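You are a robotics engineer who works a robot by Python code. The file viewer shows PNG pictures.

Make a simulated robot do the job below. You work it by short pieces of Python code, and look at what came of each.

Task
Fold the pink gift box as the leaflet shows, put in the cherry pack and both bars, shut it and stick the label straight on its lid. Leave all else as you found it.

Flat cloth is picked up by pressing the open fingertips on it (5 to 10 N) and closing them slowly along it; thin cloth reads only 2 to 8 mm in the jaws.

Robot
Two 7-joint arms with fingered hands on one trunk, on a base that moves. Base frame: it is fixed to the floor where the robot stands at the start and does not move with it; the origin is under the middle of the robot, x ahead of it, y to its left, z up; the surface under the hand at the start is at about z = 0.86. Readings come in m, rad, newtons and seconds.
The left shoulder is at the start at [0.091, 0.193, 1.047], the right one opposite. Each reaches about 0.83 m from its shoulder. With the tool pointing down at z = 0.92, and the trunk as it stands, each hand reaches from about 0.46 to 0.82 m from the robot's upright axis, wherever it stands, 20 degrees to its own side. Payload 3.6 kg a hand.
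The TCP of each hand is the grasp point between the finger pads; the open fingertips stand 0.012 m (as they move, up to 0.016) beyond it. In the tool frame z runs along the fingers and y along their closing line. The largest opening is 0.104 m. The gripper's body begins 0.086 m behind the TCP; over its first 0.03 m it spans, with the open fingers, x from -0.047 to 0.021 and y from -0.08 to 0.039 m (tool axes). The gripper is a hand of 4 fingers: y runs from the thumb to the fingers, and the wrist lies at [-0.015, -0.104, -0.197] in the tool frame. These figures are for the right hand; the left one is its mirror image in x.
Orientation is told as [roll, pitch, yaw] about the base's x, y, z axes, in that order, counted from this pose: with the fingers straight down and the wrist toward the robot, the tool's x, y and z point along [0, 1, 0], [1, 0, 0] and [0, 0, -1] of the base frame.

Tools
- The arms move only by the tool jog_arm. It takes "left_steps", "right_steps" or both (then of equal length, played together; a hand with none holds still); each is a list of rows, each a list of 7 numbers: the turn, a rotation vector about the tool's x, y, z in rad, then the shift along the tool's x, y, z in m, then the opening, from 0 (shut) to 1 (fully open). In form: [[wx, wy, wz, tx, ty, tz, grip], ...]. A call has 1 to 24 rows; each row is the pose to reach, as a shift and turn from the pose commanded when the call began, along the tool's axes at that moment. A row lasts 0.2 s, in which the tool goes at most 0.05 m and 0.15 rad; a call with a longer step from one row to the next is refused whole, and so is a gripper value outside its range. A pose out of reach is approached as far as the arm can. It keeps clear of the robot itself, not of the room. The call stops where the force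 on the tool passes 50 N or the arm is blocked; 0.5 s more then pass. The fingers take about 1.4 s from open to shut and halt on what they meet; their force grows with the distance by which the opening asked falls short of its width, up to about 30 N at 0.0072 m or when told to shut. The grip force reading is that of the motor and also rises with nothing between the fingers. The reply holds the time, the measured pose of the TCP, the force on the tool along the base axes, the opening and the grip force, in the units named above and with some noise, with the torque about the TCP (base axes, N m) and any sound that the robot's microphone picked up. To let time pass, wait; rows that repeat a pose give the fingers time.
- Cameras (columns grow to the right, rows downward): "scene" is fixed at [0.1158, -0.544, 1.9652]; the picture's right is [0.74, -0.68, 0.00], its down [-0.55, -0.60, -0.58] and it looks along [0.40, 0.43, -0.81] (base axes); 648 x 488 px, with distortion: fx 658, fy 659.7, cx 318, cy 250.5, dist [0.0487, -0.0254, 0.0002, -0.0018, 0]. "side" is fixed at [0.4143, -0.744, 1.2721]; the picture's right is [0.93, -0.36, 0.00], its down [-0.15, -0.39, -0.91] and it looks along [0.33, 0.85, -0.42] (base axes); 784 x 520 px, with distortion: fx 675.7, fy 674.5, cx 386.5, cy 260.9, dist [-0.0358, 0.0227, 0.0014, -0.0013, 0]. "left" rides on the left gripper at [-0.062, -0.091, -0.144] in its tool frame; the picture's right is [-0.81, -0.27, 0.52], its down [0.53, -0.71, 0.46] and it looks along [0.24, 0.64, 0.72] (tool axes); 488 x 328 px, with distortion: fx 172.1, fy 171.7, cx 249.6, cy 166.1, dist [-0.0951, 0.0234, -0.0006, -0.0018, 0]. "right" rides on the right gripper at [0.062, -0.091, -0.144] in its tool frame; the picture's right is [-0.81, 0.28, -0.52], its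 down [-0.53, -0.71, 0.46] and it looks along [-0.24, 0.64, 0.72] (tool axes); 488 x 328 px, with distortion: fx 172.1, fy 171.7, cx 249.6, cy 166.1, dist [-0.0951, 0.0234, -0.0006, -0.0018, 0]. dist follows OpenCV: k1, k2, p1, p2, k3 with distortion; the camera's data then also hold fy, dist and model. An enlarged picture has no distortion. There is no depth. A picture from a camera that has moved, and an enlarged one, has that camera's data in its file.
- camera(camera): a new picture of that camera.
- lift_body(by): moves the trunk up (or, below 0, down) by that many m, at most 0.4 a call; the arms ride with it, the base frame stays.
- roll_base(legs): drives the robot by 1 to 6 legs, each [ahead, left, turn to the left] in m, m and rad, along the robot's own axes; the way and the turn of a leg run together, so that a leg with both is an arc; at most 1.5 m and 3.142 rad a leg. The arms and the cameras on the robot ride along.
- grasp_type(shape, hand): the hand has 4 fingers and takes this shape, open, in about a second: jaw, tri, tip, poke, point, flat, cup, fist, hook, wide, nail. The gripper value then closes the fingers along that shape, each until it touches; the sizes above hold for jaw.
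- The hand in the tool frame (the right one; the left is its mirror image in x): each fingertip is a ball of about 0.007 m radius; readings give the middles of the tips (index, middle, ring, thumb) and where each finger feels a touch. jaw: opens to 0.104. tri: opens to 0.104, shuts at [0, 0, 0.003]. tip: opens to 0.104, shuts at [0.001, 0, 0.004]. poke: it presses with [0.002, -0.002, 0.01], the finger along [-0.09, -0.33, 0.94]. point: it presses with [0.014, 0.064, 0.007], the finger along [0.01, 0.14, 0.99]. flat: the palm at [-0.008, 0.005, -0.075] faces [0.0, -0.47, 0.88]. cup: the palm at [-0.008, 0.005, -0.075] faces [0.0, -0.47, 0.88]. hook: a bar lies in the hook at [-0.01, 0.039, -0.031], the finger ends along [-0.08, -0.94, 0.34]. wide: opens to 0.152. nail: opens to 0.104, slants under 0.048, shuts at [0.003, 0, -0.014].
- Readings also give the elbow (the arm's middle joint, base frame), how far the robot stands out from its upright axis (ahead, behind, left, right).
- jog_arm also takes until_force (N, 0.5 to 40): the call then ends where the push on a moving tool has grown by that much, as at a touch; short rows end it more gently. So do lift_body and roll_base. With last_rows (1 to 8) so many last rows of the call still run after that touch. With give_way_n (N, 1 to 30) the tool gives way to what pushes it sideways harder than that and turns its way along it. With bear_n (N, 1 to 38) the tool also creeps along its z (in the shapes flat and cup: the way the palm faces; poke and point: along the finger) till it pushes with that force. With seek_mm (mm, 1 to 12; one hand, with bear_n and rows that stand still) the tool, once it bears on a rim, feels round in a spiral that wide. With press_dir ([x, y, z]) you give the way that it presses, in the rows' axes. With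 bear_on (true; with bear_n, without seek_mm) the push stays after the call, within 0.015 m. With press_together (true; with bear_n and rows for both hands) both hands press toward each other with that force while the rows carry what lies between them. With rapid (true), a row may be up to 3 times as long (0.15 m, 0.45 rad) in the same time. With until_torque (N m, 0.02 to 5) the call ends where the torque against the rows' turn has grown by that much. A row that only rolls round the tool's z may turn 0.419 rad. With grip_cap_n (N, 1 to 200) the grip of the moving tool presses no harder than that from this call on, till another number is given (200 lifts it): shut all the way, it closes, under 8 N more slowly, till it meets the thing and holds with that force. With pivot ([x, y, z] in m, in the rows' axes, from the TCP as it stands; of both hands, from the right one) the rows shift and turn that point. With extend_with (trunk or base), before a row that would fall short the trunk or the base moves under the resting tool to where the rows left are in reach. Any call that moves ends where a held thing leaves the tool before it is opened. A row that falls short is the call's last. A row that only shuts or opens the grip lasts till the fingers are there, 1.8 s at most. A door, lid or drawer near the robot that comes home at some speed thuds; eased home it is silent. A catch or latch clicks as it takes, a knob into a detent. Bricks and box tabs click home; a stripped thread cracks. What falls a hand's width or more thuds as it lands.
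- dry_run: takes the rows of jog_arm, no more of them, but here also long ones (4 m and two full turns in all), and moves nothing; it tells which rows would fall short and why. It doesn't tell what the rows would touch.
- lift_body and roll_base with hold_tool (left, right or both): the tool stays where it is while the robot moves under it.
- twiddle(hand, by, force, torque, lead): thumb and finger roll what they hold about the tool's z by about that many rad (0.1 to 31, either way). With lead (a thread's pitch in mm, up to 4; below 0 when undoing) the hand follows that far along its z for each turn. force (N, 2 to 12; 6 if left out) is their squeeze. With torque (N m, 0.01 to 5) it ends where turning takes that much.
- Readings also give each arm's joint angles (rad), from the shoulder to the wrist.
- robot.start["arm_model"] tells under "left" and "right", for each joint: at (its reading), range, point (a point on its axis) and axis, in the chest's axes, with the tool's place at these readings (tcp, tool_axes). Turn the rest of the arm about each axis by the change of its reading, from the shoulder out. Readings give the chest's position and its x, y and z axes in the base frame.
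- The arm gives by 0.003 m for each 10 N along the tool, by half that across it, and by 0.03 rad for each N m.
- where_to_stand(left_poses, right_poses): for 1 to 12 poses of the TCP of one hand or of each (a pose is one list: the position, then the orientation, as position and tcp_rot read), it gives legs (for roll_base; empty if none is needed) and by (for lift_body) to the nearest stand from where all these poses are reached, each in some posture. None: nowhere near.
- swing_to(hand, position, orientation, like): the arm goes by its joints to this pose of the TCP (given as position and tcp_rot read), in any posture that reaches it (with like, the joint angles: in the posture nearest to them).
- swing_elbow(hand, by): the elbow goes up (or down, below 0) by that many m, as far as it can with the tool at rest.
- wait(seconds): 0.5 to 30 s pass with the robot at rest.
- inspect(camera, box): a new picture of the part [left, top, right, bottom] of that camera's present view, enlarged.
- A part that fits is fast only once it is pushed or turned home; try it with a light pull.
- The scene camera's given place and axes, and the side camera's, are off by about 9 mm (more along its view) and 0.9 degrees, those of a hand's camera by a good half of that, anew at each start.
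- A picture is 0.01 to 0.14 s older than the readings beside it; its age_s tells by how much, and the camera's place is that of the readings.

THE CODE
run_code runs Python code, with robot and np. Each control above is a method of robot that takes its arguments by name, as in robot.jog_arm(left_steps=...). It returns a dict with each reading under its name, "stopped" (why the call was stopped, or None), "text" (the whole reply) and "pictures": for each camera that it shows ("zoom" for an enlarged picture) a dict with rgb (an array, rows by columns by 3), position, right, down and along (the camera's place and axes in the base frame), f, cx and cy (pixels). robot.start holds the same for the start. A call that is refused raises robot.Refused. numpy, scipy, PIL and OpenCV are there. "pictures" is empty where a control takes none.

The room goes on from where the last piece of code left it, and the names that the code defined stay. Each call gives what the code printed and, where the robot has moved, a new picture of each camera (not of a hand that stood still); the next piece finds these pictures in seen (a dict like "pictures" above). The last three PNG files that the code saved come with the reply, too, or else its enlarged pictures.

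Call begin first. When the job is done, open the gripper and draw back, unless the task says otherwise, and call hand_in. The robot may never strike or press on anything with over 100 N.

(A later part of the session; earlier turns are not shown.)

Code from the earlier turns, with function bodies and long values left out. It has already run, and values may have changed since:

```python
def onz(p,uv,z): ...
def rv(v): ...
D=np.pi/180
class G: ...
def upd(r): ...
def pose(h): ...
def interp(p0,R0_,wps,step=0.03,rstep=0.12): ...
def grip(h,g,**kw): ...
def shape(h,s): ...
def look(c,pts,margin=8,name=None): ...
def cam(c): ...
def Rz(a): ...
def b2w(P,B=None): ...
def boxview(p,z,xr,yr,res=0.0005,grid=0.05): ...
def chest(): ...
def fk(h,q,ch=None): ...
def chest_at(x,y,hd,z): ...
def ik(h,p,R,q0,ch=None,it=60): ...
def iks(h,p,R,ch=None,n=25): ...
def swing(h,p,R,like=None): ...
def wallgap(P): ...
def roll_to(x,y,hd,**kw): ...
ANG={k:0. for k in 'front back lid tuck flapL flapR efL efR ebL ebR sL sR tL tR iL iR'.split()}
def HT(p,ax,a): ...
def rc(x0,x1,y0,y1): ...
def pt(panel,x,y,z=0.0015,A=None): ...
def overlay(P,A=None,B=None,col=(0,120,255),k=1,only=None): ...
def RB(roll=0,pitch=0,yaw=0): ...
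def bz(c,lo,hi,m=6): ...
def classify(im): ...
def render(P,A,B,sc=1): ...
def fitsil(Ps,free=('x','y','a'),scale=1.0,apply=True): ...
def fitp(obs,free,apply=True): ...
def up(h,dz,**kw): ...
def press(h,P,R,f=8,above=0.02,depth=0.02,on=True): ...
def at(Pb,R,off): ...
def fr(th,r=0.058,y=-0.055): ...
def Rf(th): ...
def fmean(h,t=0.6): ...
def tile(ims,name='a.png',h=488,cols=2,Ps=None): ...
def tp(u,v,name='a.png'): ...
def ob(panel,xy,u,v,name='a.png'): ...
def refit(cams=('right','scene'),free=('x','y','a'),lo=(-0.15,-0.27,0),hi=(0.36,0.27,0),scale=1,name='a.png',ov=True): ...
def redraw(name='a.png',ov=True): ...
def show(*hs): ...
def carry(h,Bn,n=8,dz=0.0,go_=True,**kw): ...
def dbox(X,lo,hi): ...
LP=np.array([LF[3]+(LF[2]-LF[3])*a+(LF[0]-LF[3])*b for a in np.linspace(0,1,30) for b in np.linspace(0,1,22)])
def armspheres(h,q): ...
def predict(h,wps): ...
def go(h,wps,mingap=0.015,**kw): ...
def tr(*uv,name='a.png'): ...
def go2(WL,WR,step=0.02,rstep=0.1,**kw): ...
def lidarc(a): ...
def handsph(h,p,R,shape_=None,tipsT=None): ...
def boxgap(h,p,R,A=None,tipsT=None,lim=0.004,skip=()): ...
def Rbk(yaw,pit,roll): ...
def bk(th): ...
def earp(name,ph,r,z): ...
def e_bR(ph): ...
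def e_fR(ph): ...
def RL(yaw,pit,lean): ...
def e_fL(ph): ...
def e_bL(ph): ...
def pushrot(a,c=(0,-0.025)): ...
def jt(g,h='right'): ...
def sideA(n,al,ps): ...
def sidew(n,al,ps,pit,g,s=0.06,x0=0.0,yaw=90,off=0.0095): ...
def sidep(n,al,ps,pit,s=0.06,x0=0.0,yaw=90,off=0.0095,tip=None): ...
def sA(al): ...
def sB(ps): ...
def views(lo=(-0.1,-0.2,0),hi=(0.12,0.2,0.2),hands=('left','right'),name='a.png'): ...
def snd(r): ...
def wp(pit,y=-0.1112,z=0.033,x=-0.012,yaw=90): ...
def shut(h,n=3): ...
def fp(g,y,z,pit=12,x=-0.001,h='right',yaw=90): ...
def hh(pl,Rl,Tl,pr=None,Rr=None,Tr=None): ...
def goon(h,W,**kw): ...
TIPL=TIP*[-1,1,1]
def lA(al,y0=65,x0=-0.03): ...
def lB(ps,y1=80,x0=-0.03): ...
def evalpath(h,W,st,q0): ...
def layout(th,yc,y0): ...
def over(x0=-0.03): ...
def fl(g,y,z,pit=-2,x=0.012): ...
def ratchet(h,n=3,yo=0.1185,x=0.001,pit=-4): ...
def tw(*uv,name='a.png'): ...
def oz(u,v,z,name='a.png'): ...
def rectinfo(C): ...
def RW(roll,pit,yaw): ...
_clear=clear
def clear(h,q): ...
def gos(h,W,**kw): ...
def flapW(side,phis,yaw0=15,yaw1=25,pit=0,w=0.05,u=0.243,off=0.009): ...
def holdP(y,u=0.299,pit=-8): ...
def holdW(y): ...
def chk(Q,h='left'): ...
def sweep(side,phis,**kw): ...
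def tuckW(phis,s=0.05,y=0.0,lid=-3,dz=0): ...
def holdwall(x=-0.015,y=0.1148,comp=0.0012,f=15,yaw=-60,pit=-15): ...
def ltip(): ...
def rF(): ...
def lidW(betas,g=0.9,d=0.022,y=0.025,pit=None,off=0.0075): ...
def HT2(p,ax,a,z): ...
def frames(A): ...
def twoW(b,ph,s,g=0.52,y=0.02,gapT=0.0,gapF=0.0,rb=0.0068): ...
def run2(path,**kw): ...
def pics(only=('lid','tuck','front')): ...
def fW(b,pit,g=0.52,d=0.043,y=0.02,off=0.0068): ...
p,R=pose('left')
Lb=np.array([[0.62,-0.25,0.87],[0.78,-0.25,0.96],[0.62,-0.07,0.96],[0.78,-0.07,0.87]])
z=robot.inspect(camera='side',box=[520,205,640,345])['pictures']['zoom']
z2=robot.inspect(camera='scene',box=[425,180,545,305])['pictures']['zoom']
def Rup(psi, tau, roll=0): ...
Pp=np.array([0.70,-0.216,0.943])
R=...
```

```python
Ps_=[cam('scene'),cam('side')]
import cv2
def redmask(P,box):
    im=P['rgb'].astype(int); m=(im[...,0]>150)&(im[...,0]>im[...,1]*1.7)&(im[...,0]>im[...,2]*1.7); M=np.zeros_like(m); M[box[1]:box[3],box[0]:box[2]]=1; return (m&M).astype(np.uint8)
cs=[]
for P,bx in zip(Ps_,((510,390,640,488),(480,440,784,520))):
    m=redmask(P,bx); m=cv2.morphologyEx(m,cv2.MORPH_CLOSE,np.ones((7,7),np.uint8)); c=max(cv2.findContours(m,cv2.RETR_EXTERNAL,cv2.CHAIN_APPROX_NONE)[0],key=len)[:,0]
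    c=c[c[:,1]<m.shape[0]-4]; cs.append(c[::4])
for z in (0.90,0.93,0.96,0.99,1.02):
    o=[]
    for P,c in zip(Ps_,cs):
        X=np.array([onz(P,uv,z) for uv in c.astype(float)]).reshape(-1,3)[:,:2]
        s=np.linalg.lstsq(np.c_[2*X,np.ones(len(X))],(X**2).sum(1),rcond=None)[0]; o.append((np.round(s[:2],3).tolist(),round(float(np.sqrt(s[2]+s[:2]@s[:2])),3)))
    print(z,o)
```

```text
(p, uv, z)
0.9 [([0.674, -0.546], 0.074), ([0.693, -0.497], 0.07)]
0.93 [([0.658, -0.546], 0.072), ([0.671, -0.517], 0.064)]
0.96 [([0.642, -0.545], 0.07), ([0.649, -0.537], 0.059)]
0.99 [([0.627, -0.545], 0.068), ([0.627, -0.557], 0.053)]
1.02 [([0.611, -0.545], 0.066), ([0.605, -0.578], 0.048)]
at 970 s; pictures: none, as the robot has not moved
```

```python
print('grey pot',[np.round(onz(Ps_[0],(623.,392.),z),3) for z in (0.95,1.0,1.05)],[np.round(onz(Ps_[1],(771.,425.),z),3) for z in (0.95,1.0,1.05)])
def dcyl(X,c,r,zt):
    a=np.maximum(0,np.linalg.norm(X[:,:2]-c,axis=1)-r); b=np.maximum(0,X[:,2]-zt); return np.hypot(a,b)
def clear(h,q):
    C=_clear(h,q); X,r=armspheres(h,q)
    C['pot']=min((dcyl(X,np.array([0.637,-0.547]),0.075,0.98)-r).min(),(dcyl(X,np.array([0.637,-0.547]),0.02,1.01)-r).min(),(dbox(X,(0.71,-0.8,0.8),(0.98,-0.52,1.03))-r).min())
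    C['counter']=(dbox(X,(0.40,-1.0,0.0),(1.1,-0.39,0.88))-r).min(); return C
PSI=80; Pp=np.array([0.700,-0.2175,0.942]); Rp=Rup(PSI,0)
psiP=PSI-91.4+30
Pplace=b2w([-0.04,-0.02,0.075+0.035])
Wall=[(Pp-Rp[:,2]*0.032+[0,0,0.06],Rp),(Pp-Rp[:,2]*0.032,Rp),(Pp,Rp),(Pp-Rp[:,2]*0.01+[0,0,0.07],Rp),(np.array([0.66,-0.15,1.03]),Rup(70,20)),(np.array([0.61,0.0,1.03]),Rup(45,22)),(Pplace+[0,0,0.04],Rup(psiP,20)),(Pplace,Rup(psiP,20)),(Pplace-Rz(30*D)@[0.05,0,0.01],Rup(psiP,20))]
def follow(h,W,q,st):
    ch=chest_at(*st); sv={k:G.st[k] for k in ('chest position','chest axes')}
    G.st['chest position']=list(ch[0]); G.st['chest axes']=[list(c) for c in ch[1].T]
    try:
        a=W[0]
        for w in W:
            C={};ok=True
            for p,R,_ in (interp(*a[:2],[w[:2]],0.03,0.15)):
                q,o,P=ik(h,p,R,q); ok&=o
                for k,v in clear(h,q).items(): C[k]=min(C.get(k,9),v)
            a=w; k=min(C,key=C.get); print('  ',int(ok),np.round(q,2),'elb',np.round(P[3],2),k,round(C[k],3),'pot',round(C['pot'],3))
    finally: G.st.update(sv)
for st in ((0.054,-0.035,22*D,1.2),(0.06,-0.03,5*D,1.2)):
  for qs in ([1.5,1.2,-1.4,1.1,-0.6,1.05,-1.6],[1.5,1.2,-1.4,1.1,2.55,-1.05,1.5]):
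    print(st,qs); follow('right',Wall,np.array(qs),st)
```

```text
grey pot [array([[ 0.788, -0.544,  0.95 ]]), array([[ 0.755, -0.544,  1.   ]]), array([[ 0.722, -0.544,  1.05 ]])] [array([[ 0.832, -0.486,  0.95 ]]), array([[ 0.769, -0.527,  1.   ]]), array([[ 0.705, -0.567,  1.05 ]])]
(0.054, -0.035, 0.3839724354387525, 1.2) [1.5, 1.2, -1.4, 1.1, -0.6, 1.05, -1.6]
   1 [ 1.58  1.46 -1.35  1.21 -0.58  1.19 -1.57] elb [ 0.36 -0.45  1.17] pot 0.07 pot 0.07
   1 [ 1.47  1.38 -1.4   1.12 -0.48  1.14 -1.73] elb [ 0.38 -0.44  1.15] tray 0.012 pot 0.016
   1 [ 1.49  1.36 -1.4   1.19 -0.52  1.06 -1.66] elb [ 0.38 -0.43  1.15] tray 0.012 pot 0.024
   1 [ 1.62  1.45 -1.35  1.27 -0.62  1.16 -1.5 ] elb [ 0.37 -0.45  1.17] tray 0.035 pot 0.05
   1 [ 1.8   1.49 -1.31  1.82 -1.28  1.11 -0.57] elb [ 0.36 -0.45  1.19] disp 0.074 pot 0.132
   1 [ 1.87  1.11 -1.35  2.22 -1.93  1.26  0.73] elb [ 0.44 -0.37  1.17] disp 0.094 pot 0.192
   1 [ 1.88  0.46 -1.45  1.97 -2.25  1.65  1.51] elb [ 0.5  -0.18  1.15] tray 0.132 pot 0.194
   1 [ 1.81  0.46 -1.51  1.96 -2.34  1.59  1.53] elb [ 0.5  -0.18  1.13] table 0.114 pot 0.272
   1 [ 1.77  0.5  -1.54  2.14 -2.38  1.67  1.65] elb [ 0.5  -0.2   1.12] table 0.104 pot 0.257
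(0.054, -0.035, 0.3839724354387525, 1.2) [1.5, 1.2, -1.4, 1.1, 2.55, -1.05, 1.5]
   1 [ 1.59  1.46 -1.35  1.21  2.56 -1.19  1.57] elb [ 0.36 -0.45  1.17] pot 0.07 pot 0.07
   1 [ 1.48  1.38 -1.4   1.12  2.66 -1.14  1.41] elb [ 0.38 -0.44  1.15] tray 0.012 pot 0.016
   1 [ 1.5   1.36 -1.4   1.19  2.62 -1.06  1.48] elb [ 0.38 -0.43  1.15] tray 0.012 pot 0.024
   1 [ 1.63  1.45 -1.36  1.27  2.53 -1.16  1.64] elb [ 0.37 -0.45  1.17] tray 0.035 pot 0.05
   1 [ 1.81  1.49 -1.32  1.82  1.86 -1.11  2.57] elb [ 0.36 -0.45  1.19] disp 0.074 pot 0.132
   0 [ 1.02  0.17 -0.01  2.24  0.46 -1.98  2.97] elb [ 0.39 -0.17  0.95] tray 0.018 pot 0.206
   0 [ 0.92 -0.37 -0.21  1.98 -0.62 -1.93  2.97] elb [ 0.29 -0.02  0.95] table 0.036 pot 0.367
   0 [ 0.82 -0.37 -0.2   1.96 -0.61 -1.81  2.97] elb [ 0.27 -0.03  0.93] tray 0.095 pot 0.469
   0 [ 0.64 -0.37 -0.3   2.15 -0.64 -1.83  2.97] elb [ 0.22 -0.04  0.91] tray 0.079 pot 0.472
(0.06, -0.03, 0.08726646259971647, 1.2) [1.5, 1.2, -1.4, 1.1, -0.6, 1.05, -1.6]
   1 [ 1.75  0.99 -1.38  1.01 -0.75  1.28 -1.49] elb [ 0.36 -0.44  1.14] pot 0.07 pot 0.07
   1 [ 1.64  0.92 -1.38  0.9  -0.71  1.24 -1.62] elb [ 0.36 -0.43  1.12] tray 0.012 pot 0.016
   1 [ 1.65  0.9  -1.4   0.97 -0.73  1.17 -1.57] elb [ 0.37 -0.42  1.12] tray 0.012 pot 0.024
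   1 [ 1.78  0.97 -1.39  1.07 -0.76  1.24 -1.43] elb [ 0.36 -0.44  1.15] tray 0.035 pot 0.05
   1 [ 2.07  1.02 -1.62  1.64 -1.24  1.07 -0.6 ] elb [ 0.36 -0.45  1.2 ] disp 0.074 pot 0.132
   1 [ 2.2   0.69 -1.74  2.01 -1.83  1.03  0.72] elb [ 0.42 -0.37  1.23] disp 0.094 pot 0.224
   1 [ 2.15  0.08 -1.74  1.74 -2.06  1.33  1.53] elb [ 0.46 -0.19  1.23] tray 0.132 pot 0.258
   1 [ 2.09  0.07 -1.8   1.73 -2.14  1.29  1.57] elb [ 0.46 -0.18  1.2 ] table 0.114 pot 0.324
   1 [ 2.08  0.12 -1.83  1.94 -2.2   1.36  1.72] elb [ 0.46 -0.2   1.2 ] table 0.104 pot 0.31
(0.06, -0.03, 0.08726646259971647, 1.2) [1.5, 1.2, -1.4, 1.1, 2.55, -1.05, 1.5]
   1 [ 1.76  0.99 -1.39  1.01  2.4  -1.27  1.65] elb [ 0.36 -0.44  1.14] pot 0.07 pot 0.07
   1 [ 1.65  0.92 -1.39  0.9   2.43 -1.24  1.52] elb [ 0.37 -0.43  1.12] tray 0.012 pot 0.016
   1 [ 1.66  0.9  -1.4   0.97  2.41 -1.17  1.57] elb [ 0.37 -0.42  1.12] tray 0.012 pot 0.024
   1 [ 1.78  0.97 -1.4   1.07  2.39 -1.23  1.7 ] elb [ 0.36 -0.44  1.15] tray 0.035 pot 0.05
   1 [ 2.08  1.02 -1.63  1.64  1.91 -1.06  2.54] elb [ 0.36 -0.45  1.2 ] disp 0.074 pot 0.132
   0 [ 2.94  0.1  -2.54  2.05  2.79 -0.06  2.97] elb [ 0.36 -0.21  1.42] disp 0.094 pot 0.225
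   0 [ 2.94 -0.37 -2.54  1.98  2.83  0.24  2.97] elb [ 0.33 -0.07  1.4 ] table 0.125 pot 0.481
   0 [ 2.94 -0.37 -2.54  1.99  2.83  0.36  2.97] elb [ 0.33 -0.07  1.4 ] table 0.141 pot 0.512
   0 [ 2.94 -0.37 -2.54  2.19  2.83  0.52  2.97] elb [ 0.33 -0.07  1.4 ] table 0.121 pot 0.508
at 970 s; pictures: none, as the robot has not moved
```

```python
PSI=80; TAU=6; Rp=Rup(PSI,TAU); Pp=np.array([0.700,-0.2175,0.942])
pA=np.array([0.66,-0.20,1.10]); 
qB,ok,_=ik('right',pA,Rup(72,10),np.array([1.7,1.45,-1.35,1.4,-0.7,1.15,-1.4])); print(ok,np.round(qB,2))
q0=np.array(G.st['right_joint angles'])
qA=np.r_[2.1,1.2,-1.15,1.9,q0[4:]]
QQ=[q0,qA]
for f in (0.2,0.4,0.6,0.8):
    q=qA*(1-f)+qB*f; QQ.append(q)
QQ.append(qB)
def chk2(Q,h='right'):
    for a,b in zip(Q[:-1],Q[1:]):
        C={}; zm=9; pa=fk(h,a)[0]; pb=fk(h,b)[0]; dm=0; lm=9; hg=999
        for f in np.linspace(0,1,9):
            qq=np.array(a)*(1-f)+np.array(b)*f; p,R,P,A=fk(h,qq); dm=max(dm,np.linalg.norm(p-(pa*(1-f)+pb*f)))
            X,r,_=handsph(h,p,R,tipsT=jt(0.3)); zm=min(zm,(X[:,2]-r).min()); lm=min(lm,(np.linalg.norm(X[:,None]-LP[None],axis=2).min(1)-r).min())
            for k,v in clear(h,qq).items(): C[k]=min(C.get(k,9),v)
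        k=min(C,key=C.get); print(np.round(b,2),'end',np.round(pb,2),'handzmin',round(zm,2),'leaflet',round(lm,2),'dev',round(dm,2),k,round(C[k],3),'wrist',np.round(P[5],2))
chk2(QQ)
```

```text
True [ 1.86  1.59 -1.26  1.68 -1.    1.19 -0.86]
[ 2.1   1.2  -1.15  1.9   1.13 -1.36  0.76] end [ 0.69 -0.11  1.18] handzmin 1.1 leaflet 0.25 dev 0.01 pot 0.199 wrist [ 0.55 -0.17  1.34]
[ 2.05  1.28 -1.17  1.86  0.7  -0.85  0.44] end [ 0.78 -0.15  1.26] handzmin 1.16 leaflet 0.22 dev 0.01 pot 0.224 wrist [ 0.57 -0.21  1.32]
[ 2.    1.36 -1.19  1.81  0.28 -0.34  0.12] end [ 0.79 -0.16  1.33] handzmin 1.22 leaflet 0.23 dev 0.01 pot 0.223 wrist [ 0.58 -0.24  1.3 ]
[ 1.95  1.44 -1.22  1.77 -0.15  0.17 -0.21] end [ 0.76 -0.14  1.33] handzmin 1.21 leaflet 0.25 dev 0.01 pot 0.225 wrist [ 0.59 -0.28  1.28]
[ 1.9   1.52 -1.24  1.72 -0.58  0.68 -0.53] end [ 0.71 -0.13  1.24] handzmin 1.18 leaflet 0.27 dev 0.01 pot 0.229 wrist [ 0.59 -0.32  1.26]
[ 1.86  1.59 -1.26  1.68 -1.    1.19 -0.86] end [ 0.66 -0.2   1.1 ] handzmin 1.06 leaflet 0.23 dev 0.01 disp 0.152 wrist [ 0.59 -0.36  1.24]
at 970 s; pictures: none, as the robot has not moved
```

```python
for z in (1.2,1.3,1.4,1.5): print(z,np.round(onz(Ps_[0],(470.,2.),z),2),np.round(onz(Ps_[0],(646.,112.),z),2))
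qA=np.r_[2.0,1.4,-1.1,2.1,q0[4:]]
QQ=[q0,qA]
for f in (0.2,0.4,0.6,0.8):
    q=qA*(1-f)+qB*f; q[1]+=0.2*np.sin(np.pi*f); q[3]+=0.18*np.sin(np.pi*f); QQ.append(q)
QQ.append(qB); chk2(QQ)
```

```text
1.2 [[1.1  0.11 1.2 ]] [[ 1.09 -0.29  1.2 ]]
1.3 [[0.98 0.03 1.3 ]] [[ 0.96 -0.32  1.3 ]]
1.4 [[ 0.85 -0.06  1.4 ]] [[ 0.83 -0.35  1.4 ]]
1.5 [[ 0.72 -0.14  1.5 ]] [[ 0.71 -0.39  1.5 ]]
[ 2.    1.4  -1.1   2.1   1.13 -1.36  0.76] end [ 0.65 -0.16  1.15] handzmin 1.1 leaflet 0.26 dev 0.01 pot 0.199 wrist [ 0.51 -0.21  1.32]
[ 1.97  1.56 -1.13  2.12  0.7  -0.85  0.44] end [ 0.71 -0.2   1.23] handzmin 1.13 leaflet 0.25 dev 0.01 pot 0.231 wrist [ 0.51 -0.25  1.3 ]
[ 1.94  1.67 -1.16  2.1   0.28 -0.34  0.12] end [ 0.71 -0.21  1.31] handzmin 1.2 leaflet 0.26 dev 0.01 pot 0.252 wrist [ 0.51 -0.29  1.29]
[ 1.91  1.71 -1.2   2.02 -0.15  0.17 -0.21] end [ 0.69 -0.18  1.32] handzmin 1.2 leaflet 0.3 dev 0.01 disp 0.259 wrist [ 0.52 -0.32  1.27]
[ 1.88  1.67 -1.23  1.87 -0.58  0.68 -0.53] end [ 0.67 -0.16  1.23] handzmin 1.17 leaflet 0.3 dev 0.01 disp 0.229 wrist [ 0.55 -0.34  1.26]
[ 1.86  1.59 -1.26  1.68 -1.    1.19 -0.86] end [ 0.66 -0.2   1.1 ] handzmin 1.06 leaflet 0.23 dev 0.01 disp 0.152 wrist [ 0.59 -0.36  1.24]
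at 970 s; pictures: none, as the robot has not moved
```

```python
shape('right','tri'); grip('right',0.0); print(G.st['right_fingertips'],G.st['right_grip_width']); grip('right',0.22); print(G.st['right_fingertips'])
for q in QQ[1:]:
    p,R,_,_=fk('right',q)
    r=swing('right',p,R,like=q)
    if r['stopped'] or np.abs(np.array(G.st['right_joint angles'])-q).max()>0.7: print('dev'); break
```

```text
[[0.0078, 0.0406, 0.0043], [-0.0095, 0.0044, 0.0043], [-0.0243, -0.0066, -0.056], [0.0014, -0.0055, 0.0031]] 0.0145
[[0.0081, 0.0185, 0.0038], [-0.009, 0.0185, 0.0039], [-0.0243, -0.0066, -0.056], [-0.0003, -0.0185, 0.0032]]
R box [-0.132  -0.3092  0.2882] rpyB [ -3.7 -13.8 -13.4] F [-0.4, -0.8, -0.5] w 0.0225 gf 0.2 elb [ 0.37 -0.44  1.2 ] q [ 1.84  1.39 -0.94  2.1   1.11 -1.37  0.75] touch None
R box [-0.0993 -0.3735  0.3794] rpyB [-41.3 -36.7  16.9] F [-0.4, 1.0, -0.5] w 0.0225 gf 0.1 elb [ 0.33 -0.46  1.2 ] q [ 1.76  1.56 -0.93  2.12  0.7  -0.84  0.44] touch None
R box [-0.103  -0.3793  0.4563] rpyB [-90.8 -21.6  53.7] F [-0.1, 0.5, 0.4] w 0.0225 gf 0.0 elb [ 0.3  -0.48  1.21] q [ 1.72  1.68 -0.94  2.1   0.23 -0.33  0.18] touch None
R box [-0.1063 -0.337   0.4559] rpyB [-117.3   16.7   66.7] F [0.0, 0.4, 0.2] w 0.0225 gf 0.0 elb [ 0.29 -0.48  1.2 ] q [ 1.95  1.7  -1.22  2.01 -0.16  0.18 -0.2 ] touch None
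R box [-0.1106 -0.3095  0.373 ] rpyB [-134.    58.6   70.9] F [0.8, -0.5, 0.6] w 0.0225 gf 0.0 elb [ 0.3  -0.48  1.2 ] q [ 1.83  1.68 -1.18  1.87 -0.56  0.67 -0.55] touch None
R box [-0.1434 -0.3443  0.2389] rpyB [  -0.4   80.2 -138.5] F [-0.1, -0.2, 0.4] w 0.0225 gf 0.0 elb [ 0.32 -0.47  1.2 ] q [ 1.73  1.6  -1.14  1.68 -1.    1.18 -0.86] touch None
at 986 s; pictures: scene, right, side
```

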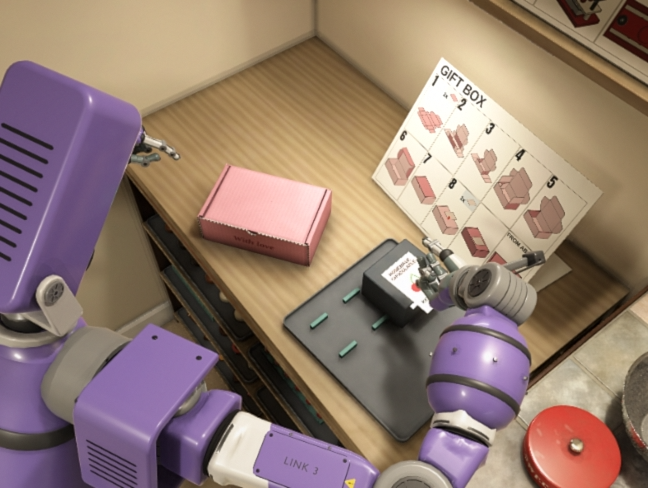

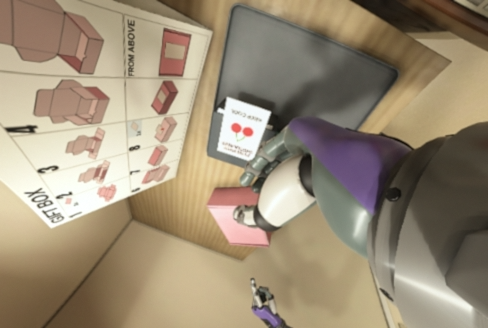

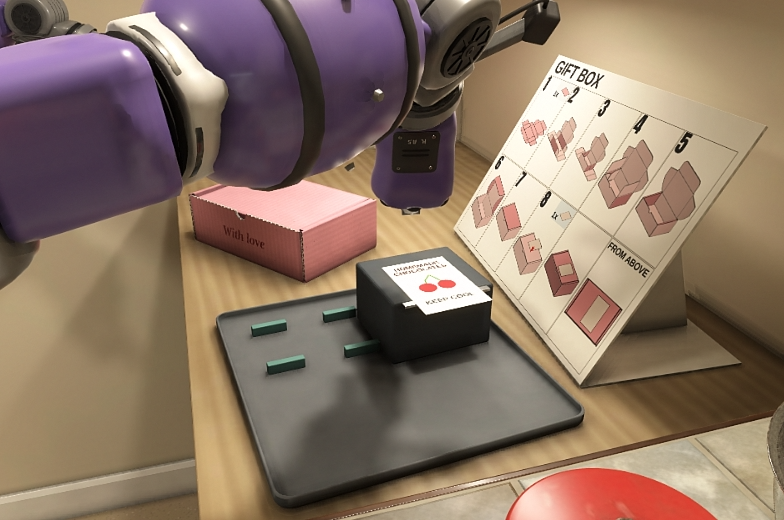

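```python
G.TRI=np.array(G.st['right_fingertips'])
Pp=np.array([0.700,-0.2185,0.9425])
pre=Pp-np.array([np.cos(PSI*D),np.sin(PSI*D),0])*0.032
W=[(pre+[0,0,0.07],Rp,0.22),(pre+[0,0,0.01],Rp,0.22)]
print(predict('right',W+[(pre,Rp),(Pp,Rp)]))
gos('right',W[:1],mingap=0.008); gos('right',W[1:],step=0.012,until_force=3,mingap=0.008); gos('right',[(pre,Rp,0.22)]*2,mingap=0.008)
print(pose('right')[0],G.st['right_fingertips'])
Lb=np.array([[0.65,-0.27,0.92],[0.75,-0.27,0.97],[0.65,-0.11,0.97],[0.75,-0.11,0.92]])
G.Ps=[look('side',Lb),look('right',Lb),look('scene',Lb),look('left',Lb)]; tile([P['rgb'] for P in G.Ps],h=560,Ps=G.Ps)
```

```text
{'ok': True, 'near': 'tray', 'gap': 0.023, 'margin': 0.76, 'q': array([ 1.5 ,  1.36, -1.32,  1.2 , -0.71,  1.09, -1.53]), 'elb': array([ 0.38, -0.43,  1.15])}
R box [-0.1393 -0.4028  0.1517] rpyB [  -0.6   83.8 -130.6] F [-0.3, 0.3, -0.3] w 0.0225 gf 0.0 elb [ 0.36 -0.45  1.17] q [ 1.57  1.45 -1.22  1.23 -0.77  1.25 -1.43] touch None
R box [-0.1388 -0.4044  0.094 ] rpyB [  -0.5   83.8 -130.6] F [0.4, -0.3, -0.6] w 0.0225 gf 0.1 elb [ 0.37 -0.44  1.16] q [ 1.52  1.4  -1.34  1.16 -0.68  1.16 -1.57] touch None
R box [-0.1406 -0.4053  0.081 ] rpyB [   1.9   84.2 -128.3] F [0.1, 0.0, 0.0] w 0.0225 gf 0.1 elb [ 0.37 -0.44  1.15] q [ 1.49  1.39 -1.34  1.14 -0.65  1.14 -1.62] touch None
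[ 0.6939 -0.2515  0.9415] [[0.0081, 0.0185, 0.0038], [-0.0093, 0.0191, 0.0041], [-0.0243, -0.0066, -0.056], [-0.0003, -0.0185, 0.0032]]
at 991 s; pictures: scene, right, side, a.png
```

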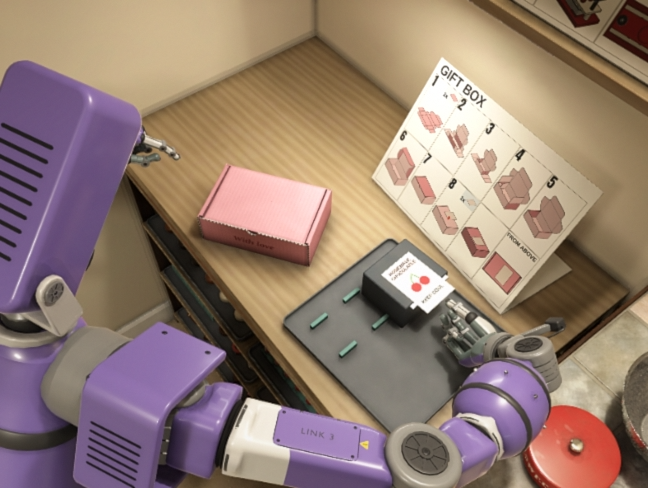

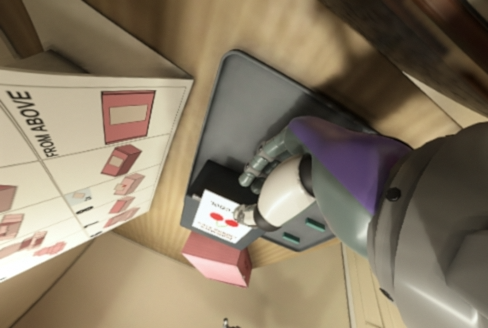

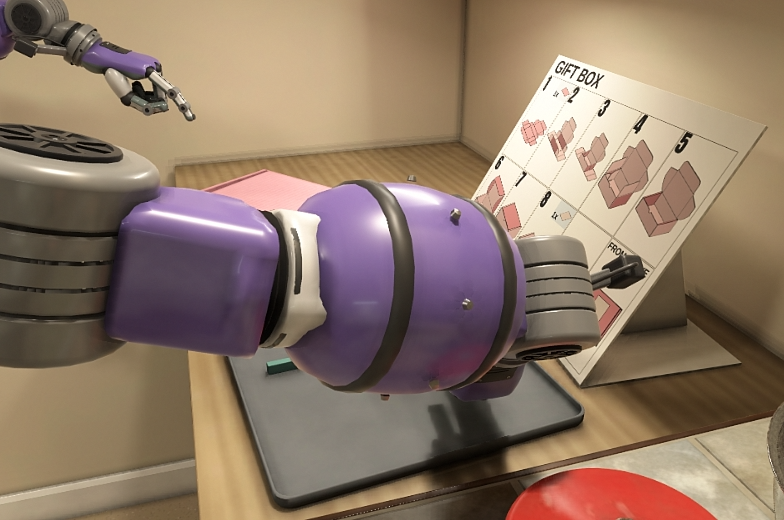

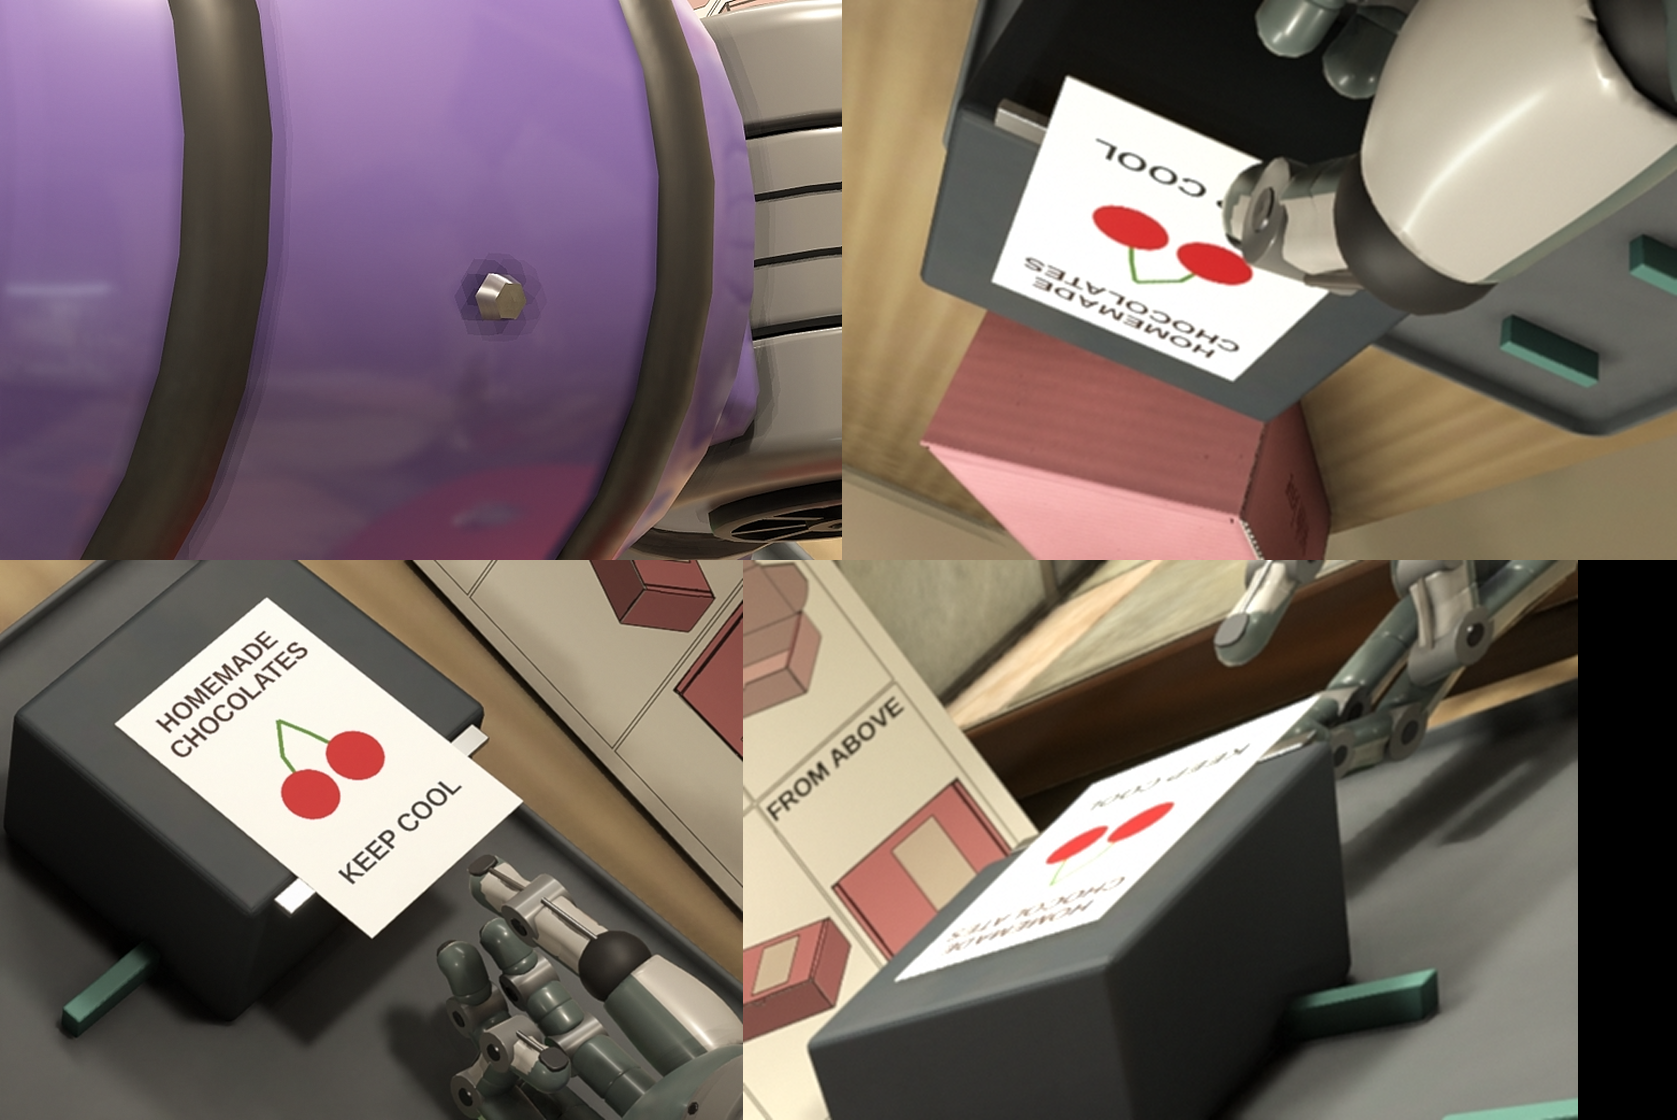

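```python
C_=[tw((1067,76),(523,805)),tw((992,282),(266,598)),tw((1232,381),(114,722),(893,980))]
print(np.round(C_,4)); zl=np.mean([c[2] for c in C_]); c4=oz(372,938,zl); print(np.round(c4,4))
mid=(C_[0]+np.array(c4).reshape(3))/2; print(mid)
pad=np.array([mid[0],mid[1]+0.0115,zl]); Pp=pad-Rp@[0,0,0.0035]; print(Pp)
gos('right',[(Pp,Rp,0.22)],step=0.006,until_force=2.5,mingap=0.008); gos('right',[(Pp,Rp,0.22)]*3,mingap=0.008)
print(pose('right')[0]-Pp)
Lb=np.array([[0.65,-0.25,0.92],[0.75,-0.25,0.97],[0.65,-0.17,0.97],[0.75,-0.17,0.92]])
G.Ps=[look('right',Lb),look('scene',Lb),look('left',Lb)]; tile([P['rgb'] for P in G.Ps],h=500,Ps=G.Ps)
```

```text
[[ 0.7382 -0.2275  0.9408]
 [ 0.7355 -0.1123  0.9407]
 [ 0.6749 -0.097   0.942 ]]
[ 0.6637 -0.2284  0.9411]
[ 0.7009 -0.2279  0.941 ]
[ 0.7003 -0.2198  0.9415]
R box [-0.1195 -0.3821  0.0805] rpyB [  -1.    83.8 -130.5] F [0.5, -0.2, 0.2] w 0.0225 gf 0.0 elb [ 0.38 -0.43  1.15] q [ 1.51  1.35 -1.34  1.19 -0.7   1.1  -1.54] touch None
R box [-0.1189 -0.3801  0.0803] rpyB [   1.7   84.3 -128.5] F [-0.3, 0.0, -0.1] w 0.0225 gf 0.1 elb [ 0.38 -0.43  1.15] q [ 1.5   1.36 -1.33  1.2  -0.7   1.08 -1.54] touch None
[-0.0003  0.001  -0.0007]
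at 993 s; pictures: scene, right, side, a.png
```

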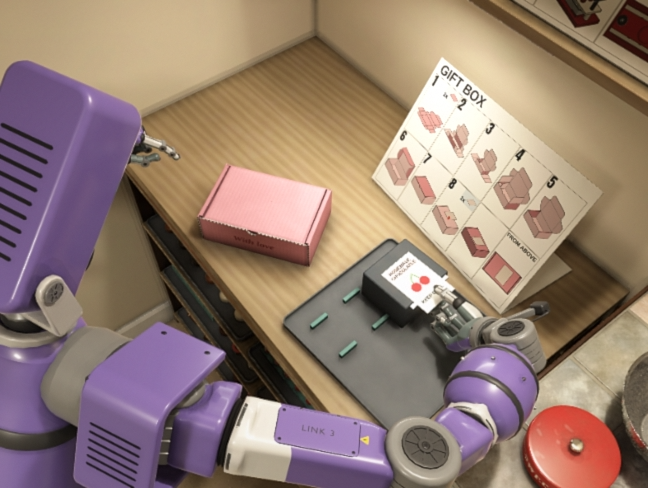

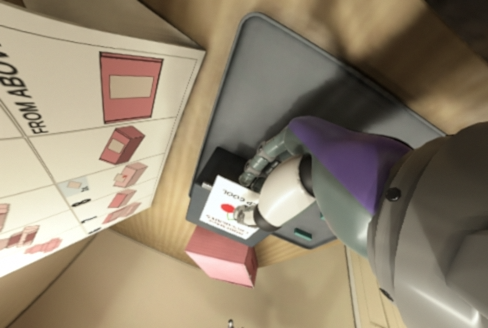

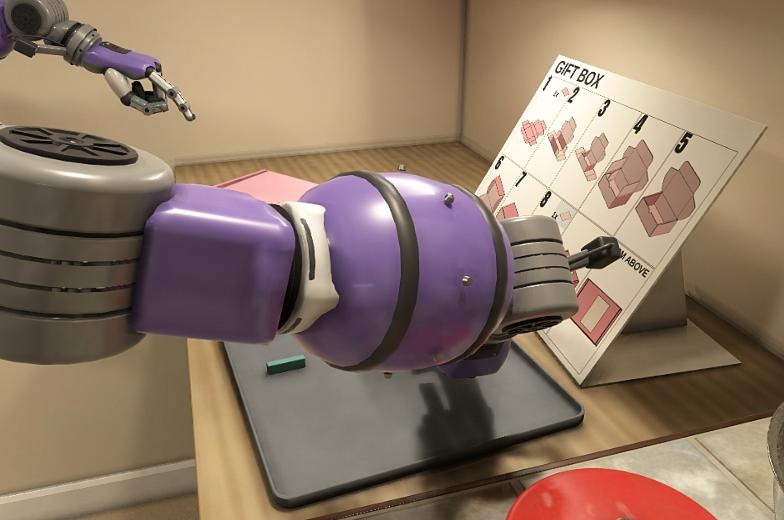

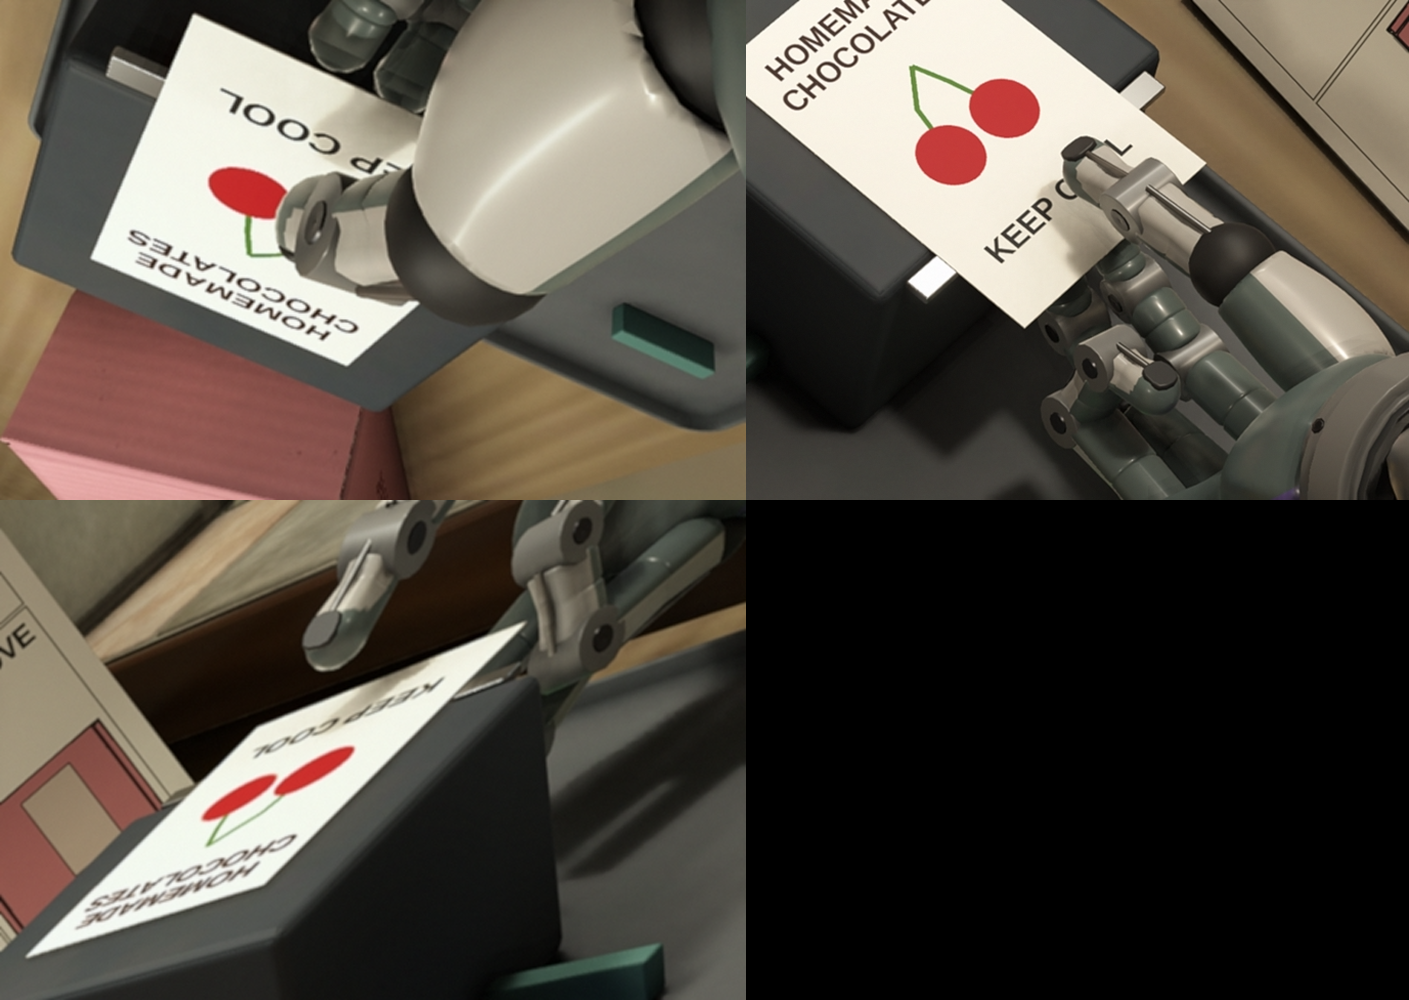

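```python
for g in (0.12,0.06):
    r=upd(robot.jog_arm(right_steps=[[0,0,0,0,0,0,g]]*3,grip_cap_n=12)); G.grip['right']=g; print(r['right_grip_width'],r['right_grip_force'],r['right_contact_force'],r.get('right_touch'),r['right_fingertips'])
shut('right',4); show('right'); print(G.st['right_fingertips'])
G.Ps=[look('right',Lb),look('scene',Lb),look('left',Lb)]; tile([P['rgb'] for P in G.Ps],h=500,Ps=G.Ps)
```

```text
0.0126 0.1 [-0.2, -0.7, 0.3] None [[0.008, 0.0141, 0.0042], [-0.0088, 0.0131, 0.004], [-0.0243, -0.0066, -0.056], [0.0001, -0.014, 0.003]]
0.0064 2.9 [-0.3, -0.4, 0.8] [[0.0075, 0.0012, 0.0018], [-0.0091, 0.0012, 0.0017], None, [0.0007, 0.0009, 0.0023]] [[0.0085, 0.0078, 0.0033], [-0.0094, 0.0071, 0.0025], [-0.0253, -0.006, -0.0623], [0.0005, -0.005, 0.0014]]
shut w 0.0059 12.2 [-0.3, 0.1, 0.3] []
R box [-0.1188 -0.3801  0.0805] rpyB [   1.9   84.4 -128.2] F [-0.3, 0.1, 0.3] w 0.0059 gf 12.2 elb [ 0.38 -0.43  1.15] q [ 1.5   1.36 -1.33  1.2  -0.7   1.08 -1.54] touch [[0.0075, 0.0021, 0.0021], [-0.0086, 0.0009, 0.0019], None, [-0.0008, 0.0, 0.0022]]
[[0.0082, 0.0081, 0.0027], [-0.009, 0.0055, 0.0029], [-0.0247, -0.0057, -0.0648], [0.0005, -0.005, 0.0014]]
at 997 s; pictures: scene, right, side, a.png
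```

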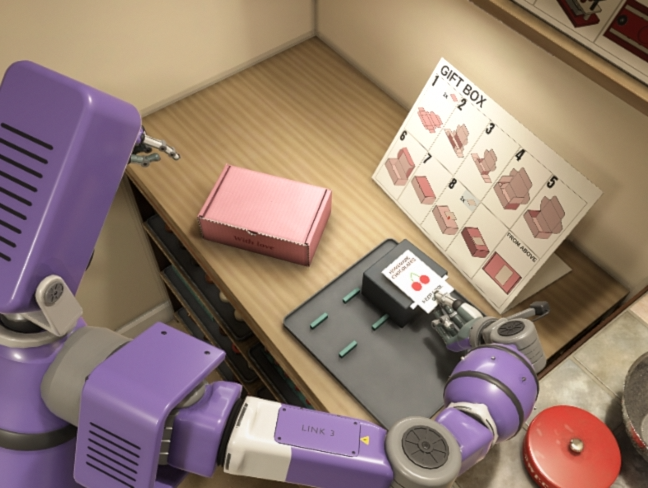

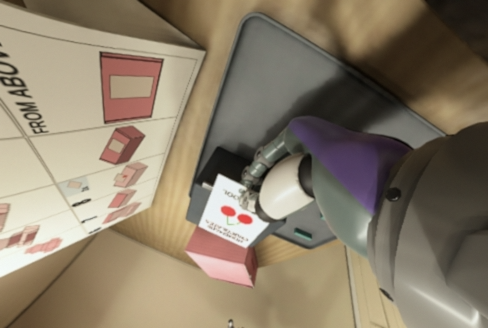

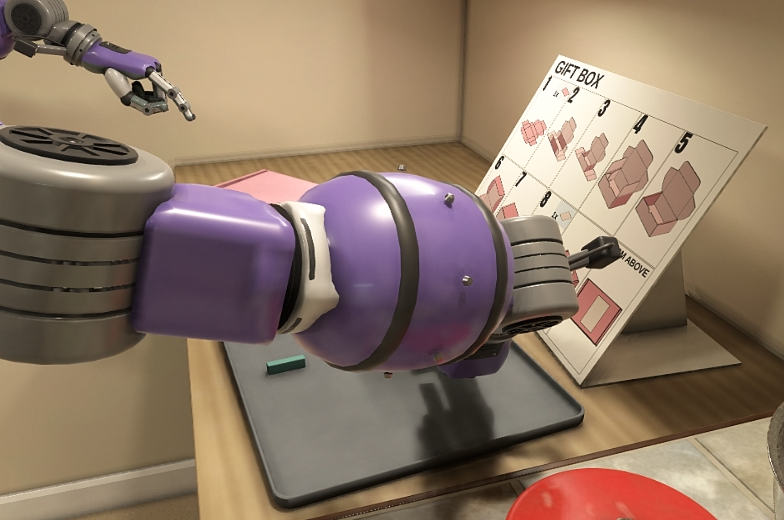

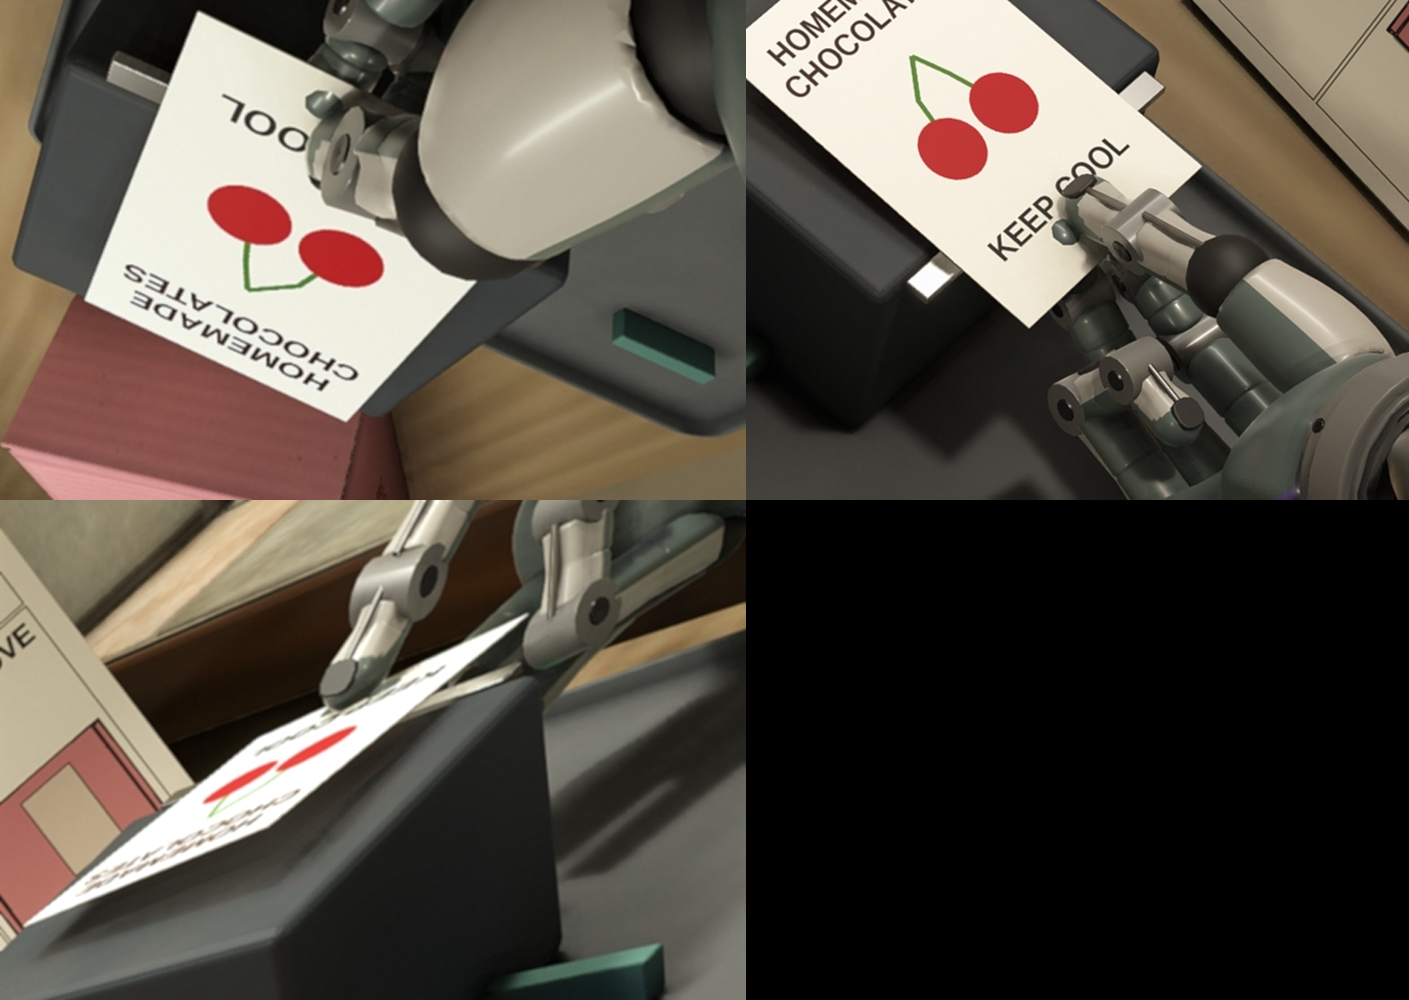

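```python
p,R=pose('right')
r=go('right',[(p+[0,0,0.015],R,0)],step=0.003,mingap=0.008,until_force=4)
r=go('right',[(p+[0,0,0.06],R,0)],step=0.008,mingap=0.008)
p,R=pose('right'); print(G.st['right_fingertips'])
def labpics(name='a.png',cams=('right','scene','left')):
    p,R=pose('right'); B_=np.array([p+R@[x,y,z] for x in (-0.06,0.06) for y in (-0.04,0.01) for z in (-0.025,0.115)])
    G.Ps=[look(c,B_) for c in cams]; tile([P['rgb'] for P in G.Ps],name,h=600,Ps=G.Ps)
labpics()
```

```text
R box [-0.1203 -0.3805  0.0949] rpyB [   1.9   84.3 -128.3] F [-1.0, 0.2, 0.7] w 0.0058 gf 12.1 elb [ 0.37 -0.43  1.16] q [ 1.52  1.38 -1.32  1.23 -0.72  1.1  -1.5 ] touch [[0.0085, 0.0018, 0.0023], [-0.0072, 0.0006, 0.0018], None, [-0.0003, 0.0009, 0.0026]]
R box [-0.1173 -0.3794  0.1416] rpyB [   1.9   84.2 -128.1] F [0.0, 0.6, 0.0] w 0.0048 gf 11.6 elb [ 0.37 -0.44  1.17] q [ 1.6   1.41 -1.27  1.28 -0.78  1.17 -1.39] touch [[0.0075, 0.0023, 0.0023], [-0.0078, 0.0012, 0.0021], None, [0.0002, 0.0009, 0.002]]
[[0.0082, 0.0081, 0.0027], [-0.008, 0.0062, 0.0031], [-0.0252, -0.0047, -0.0661], [0.0005, -0.005, 0.0014]]
at 1000 s; pictures: scene, right, side, a.png
```

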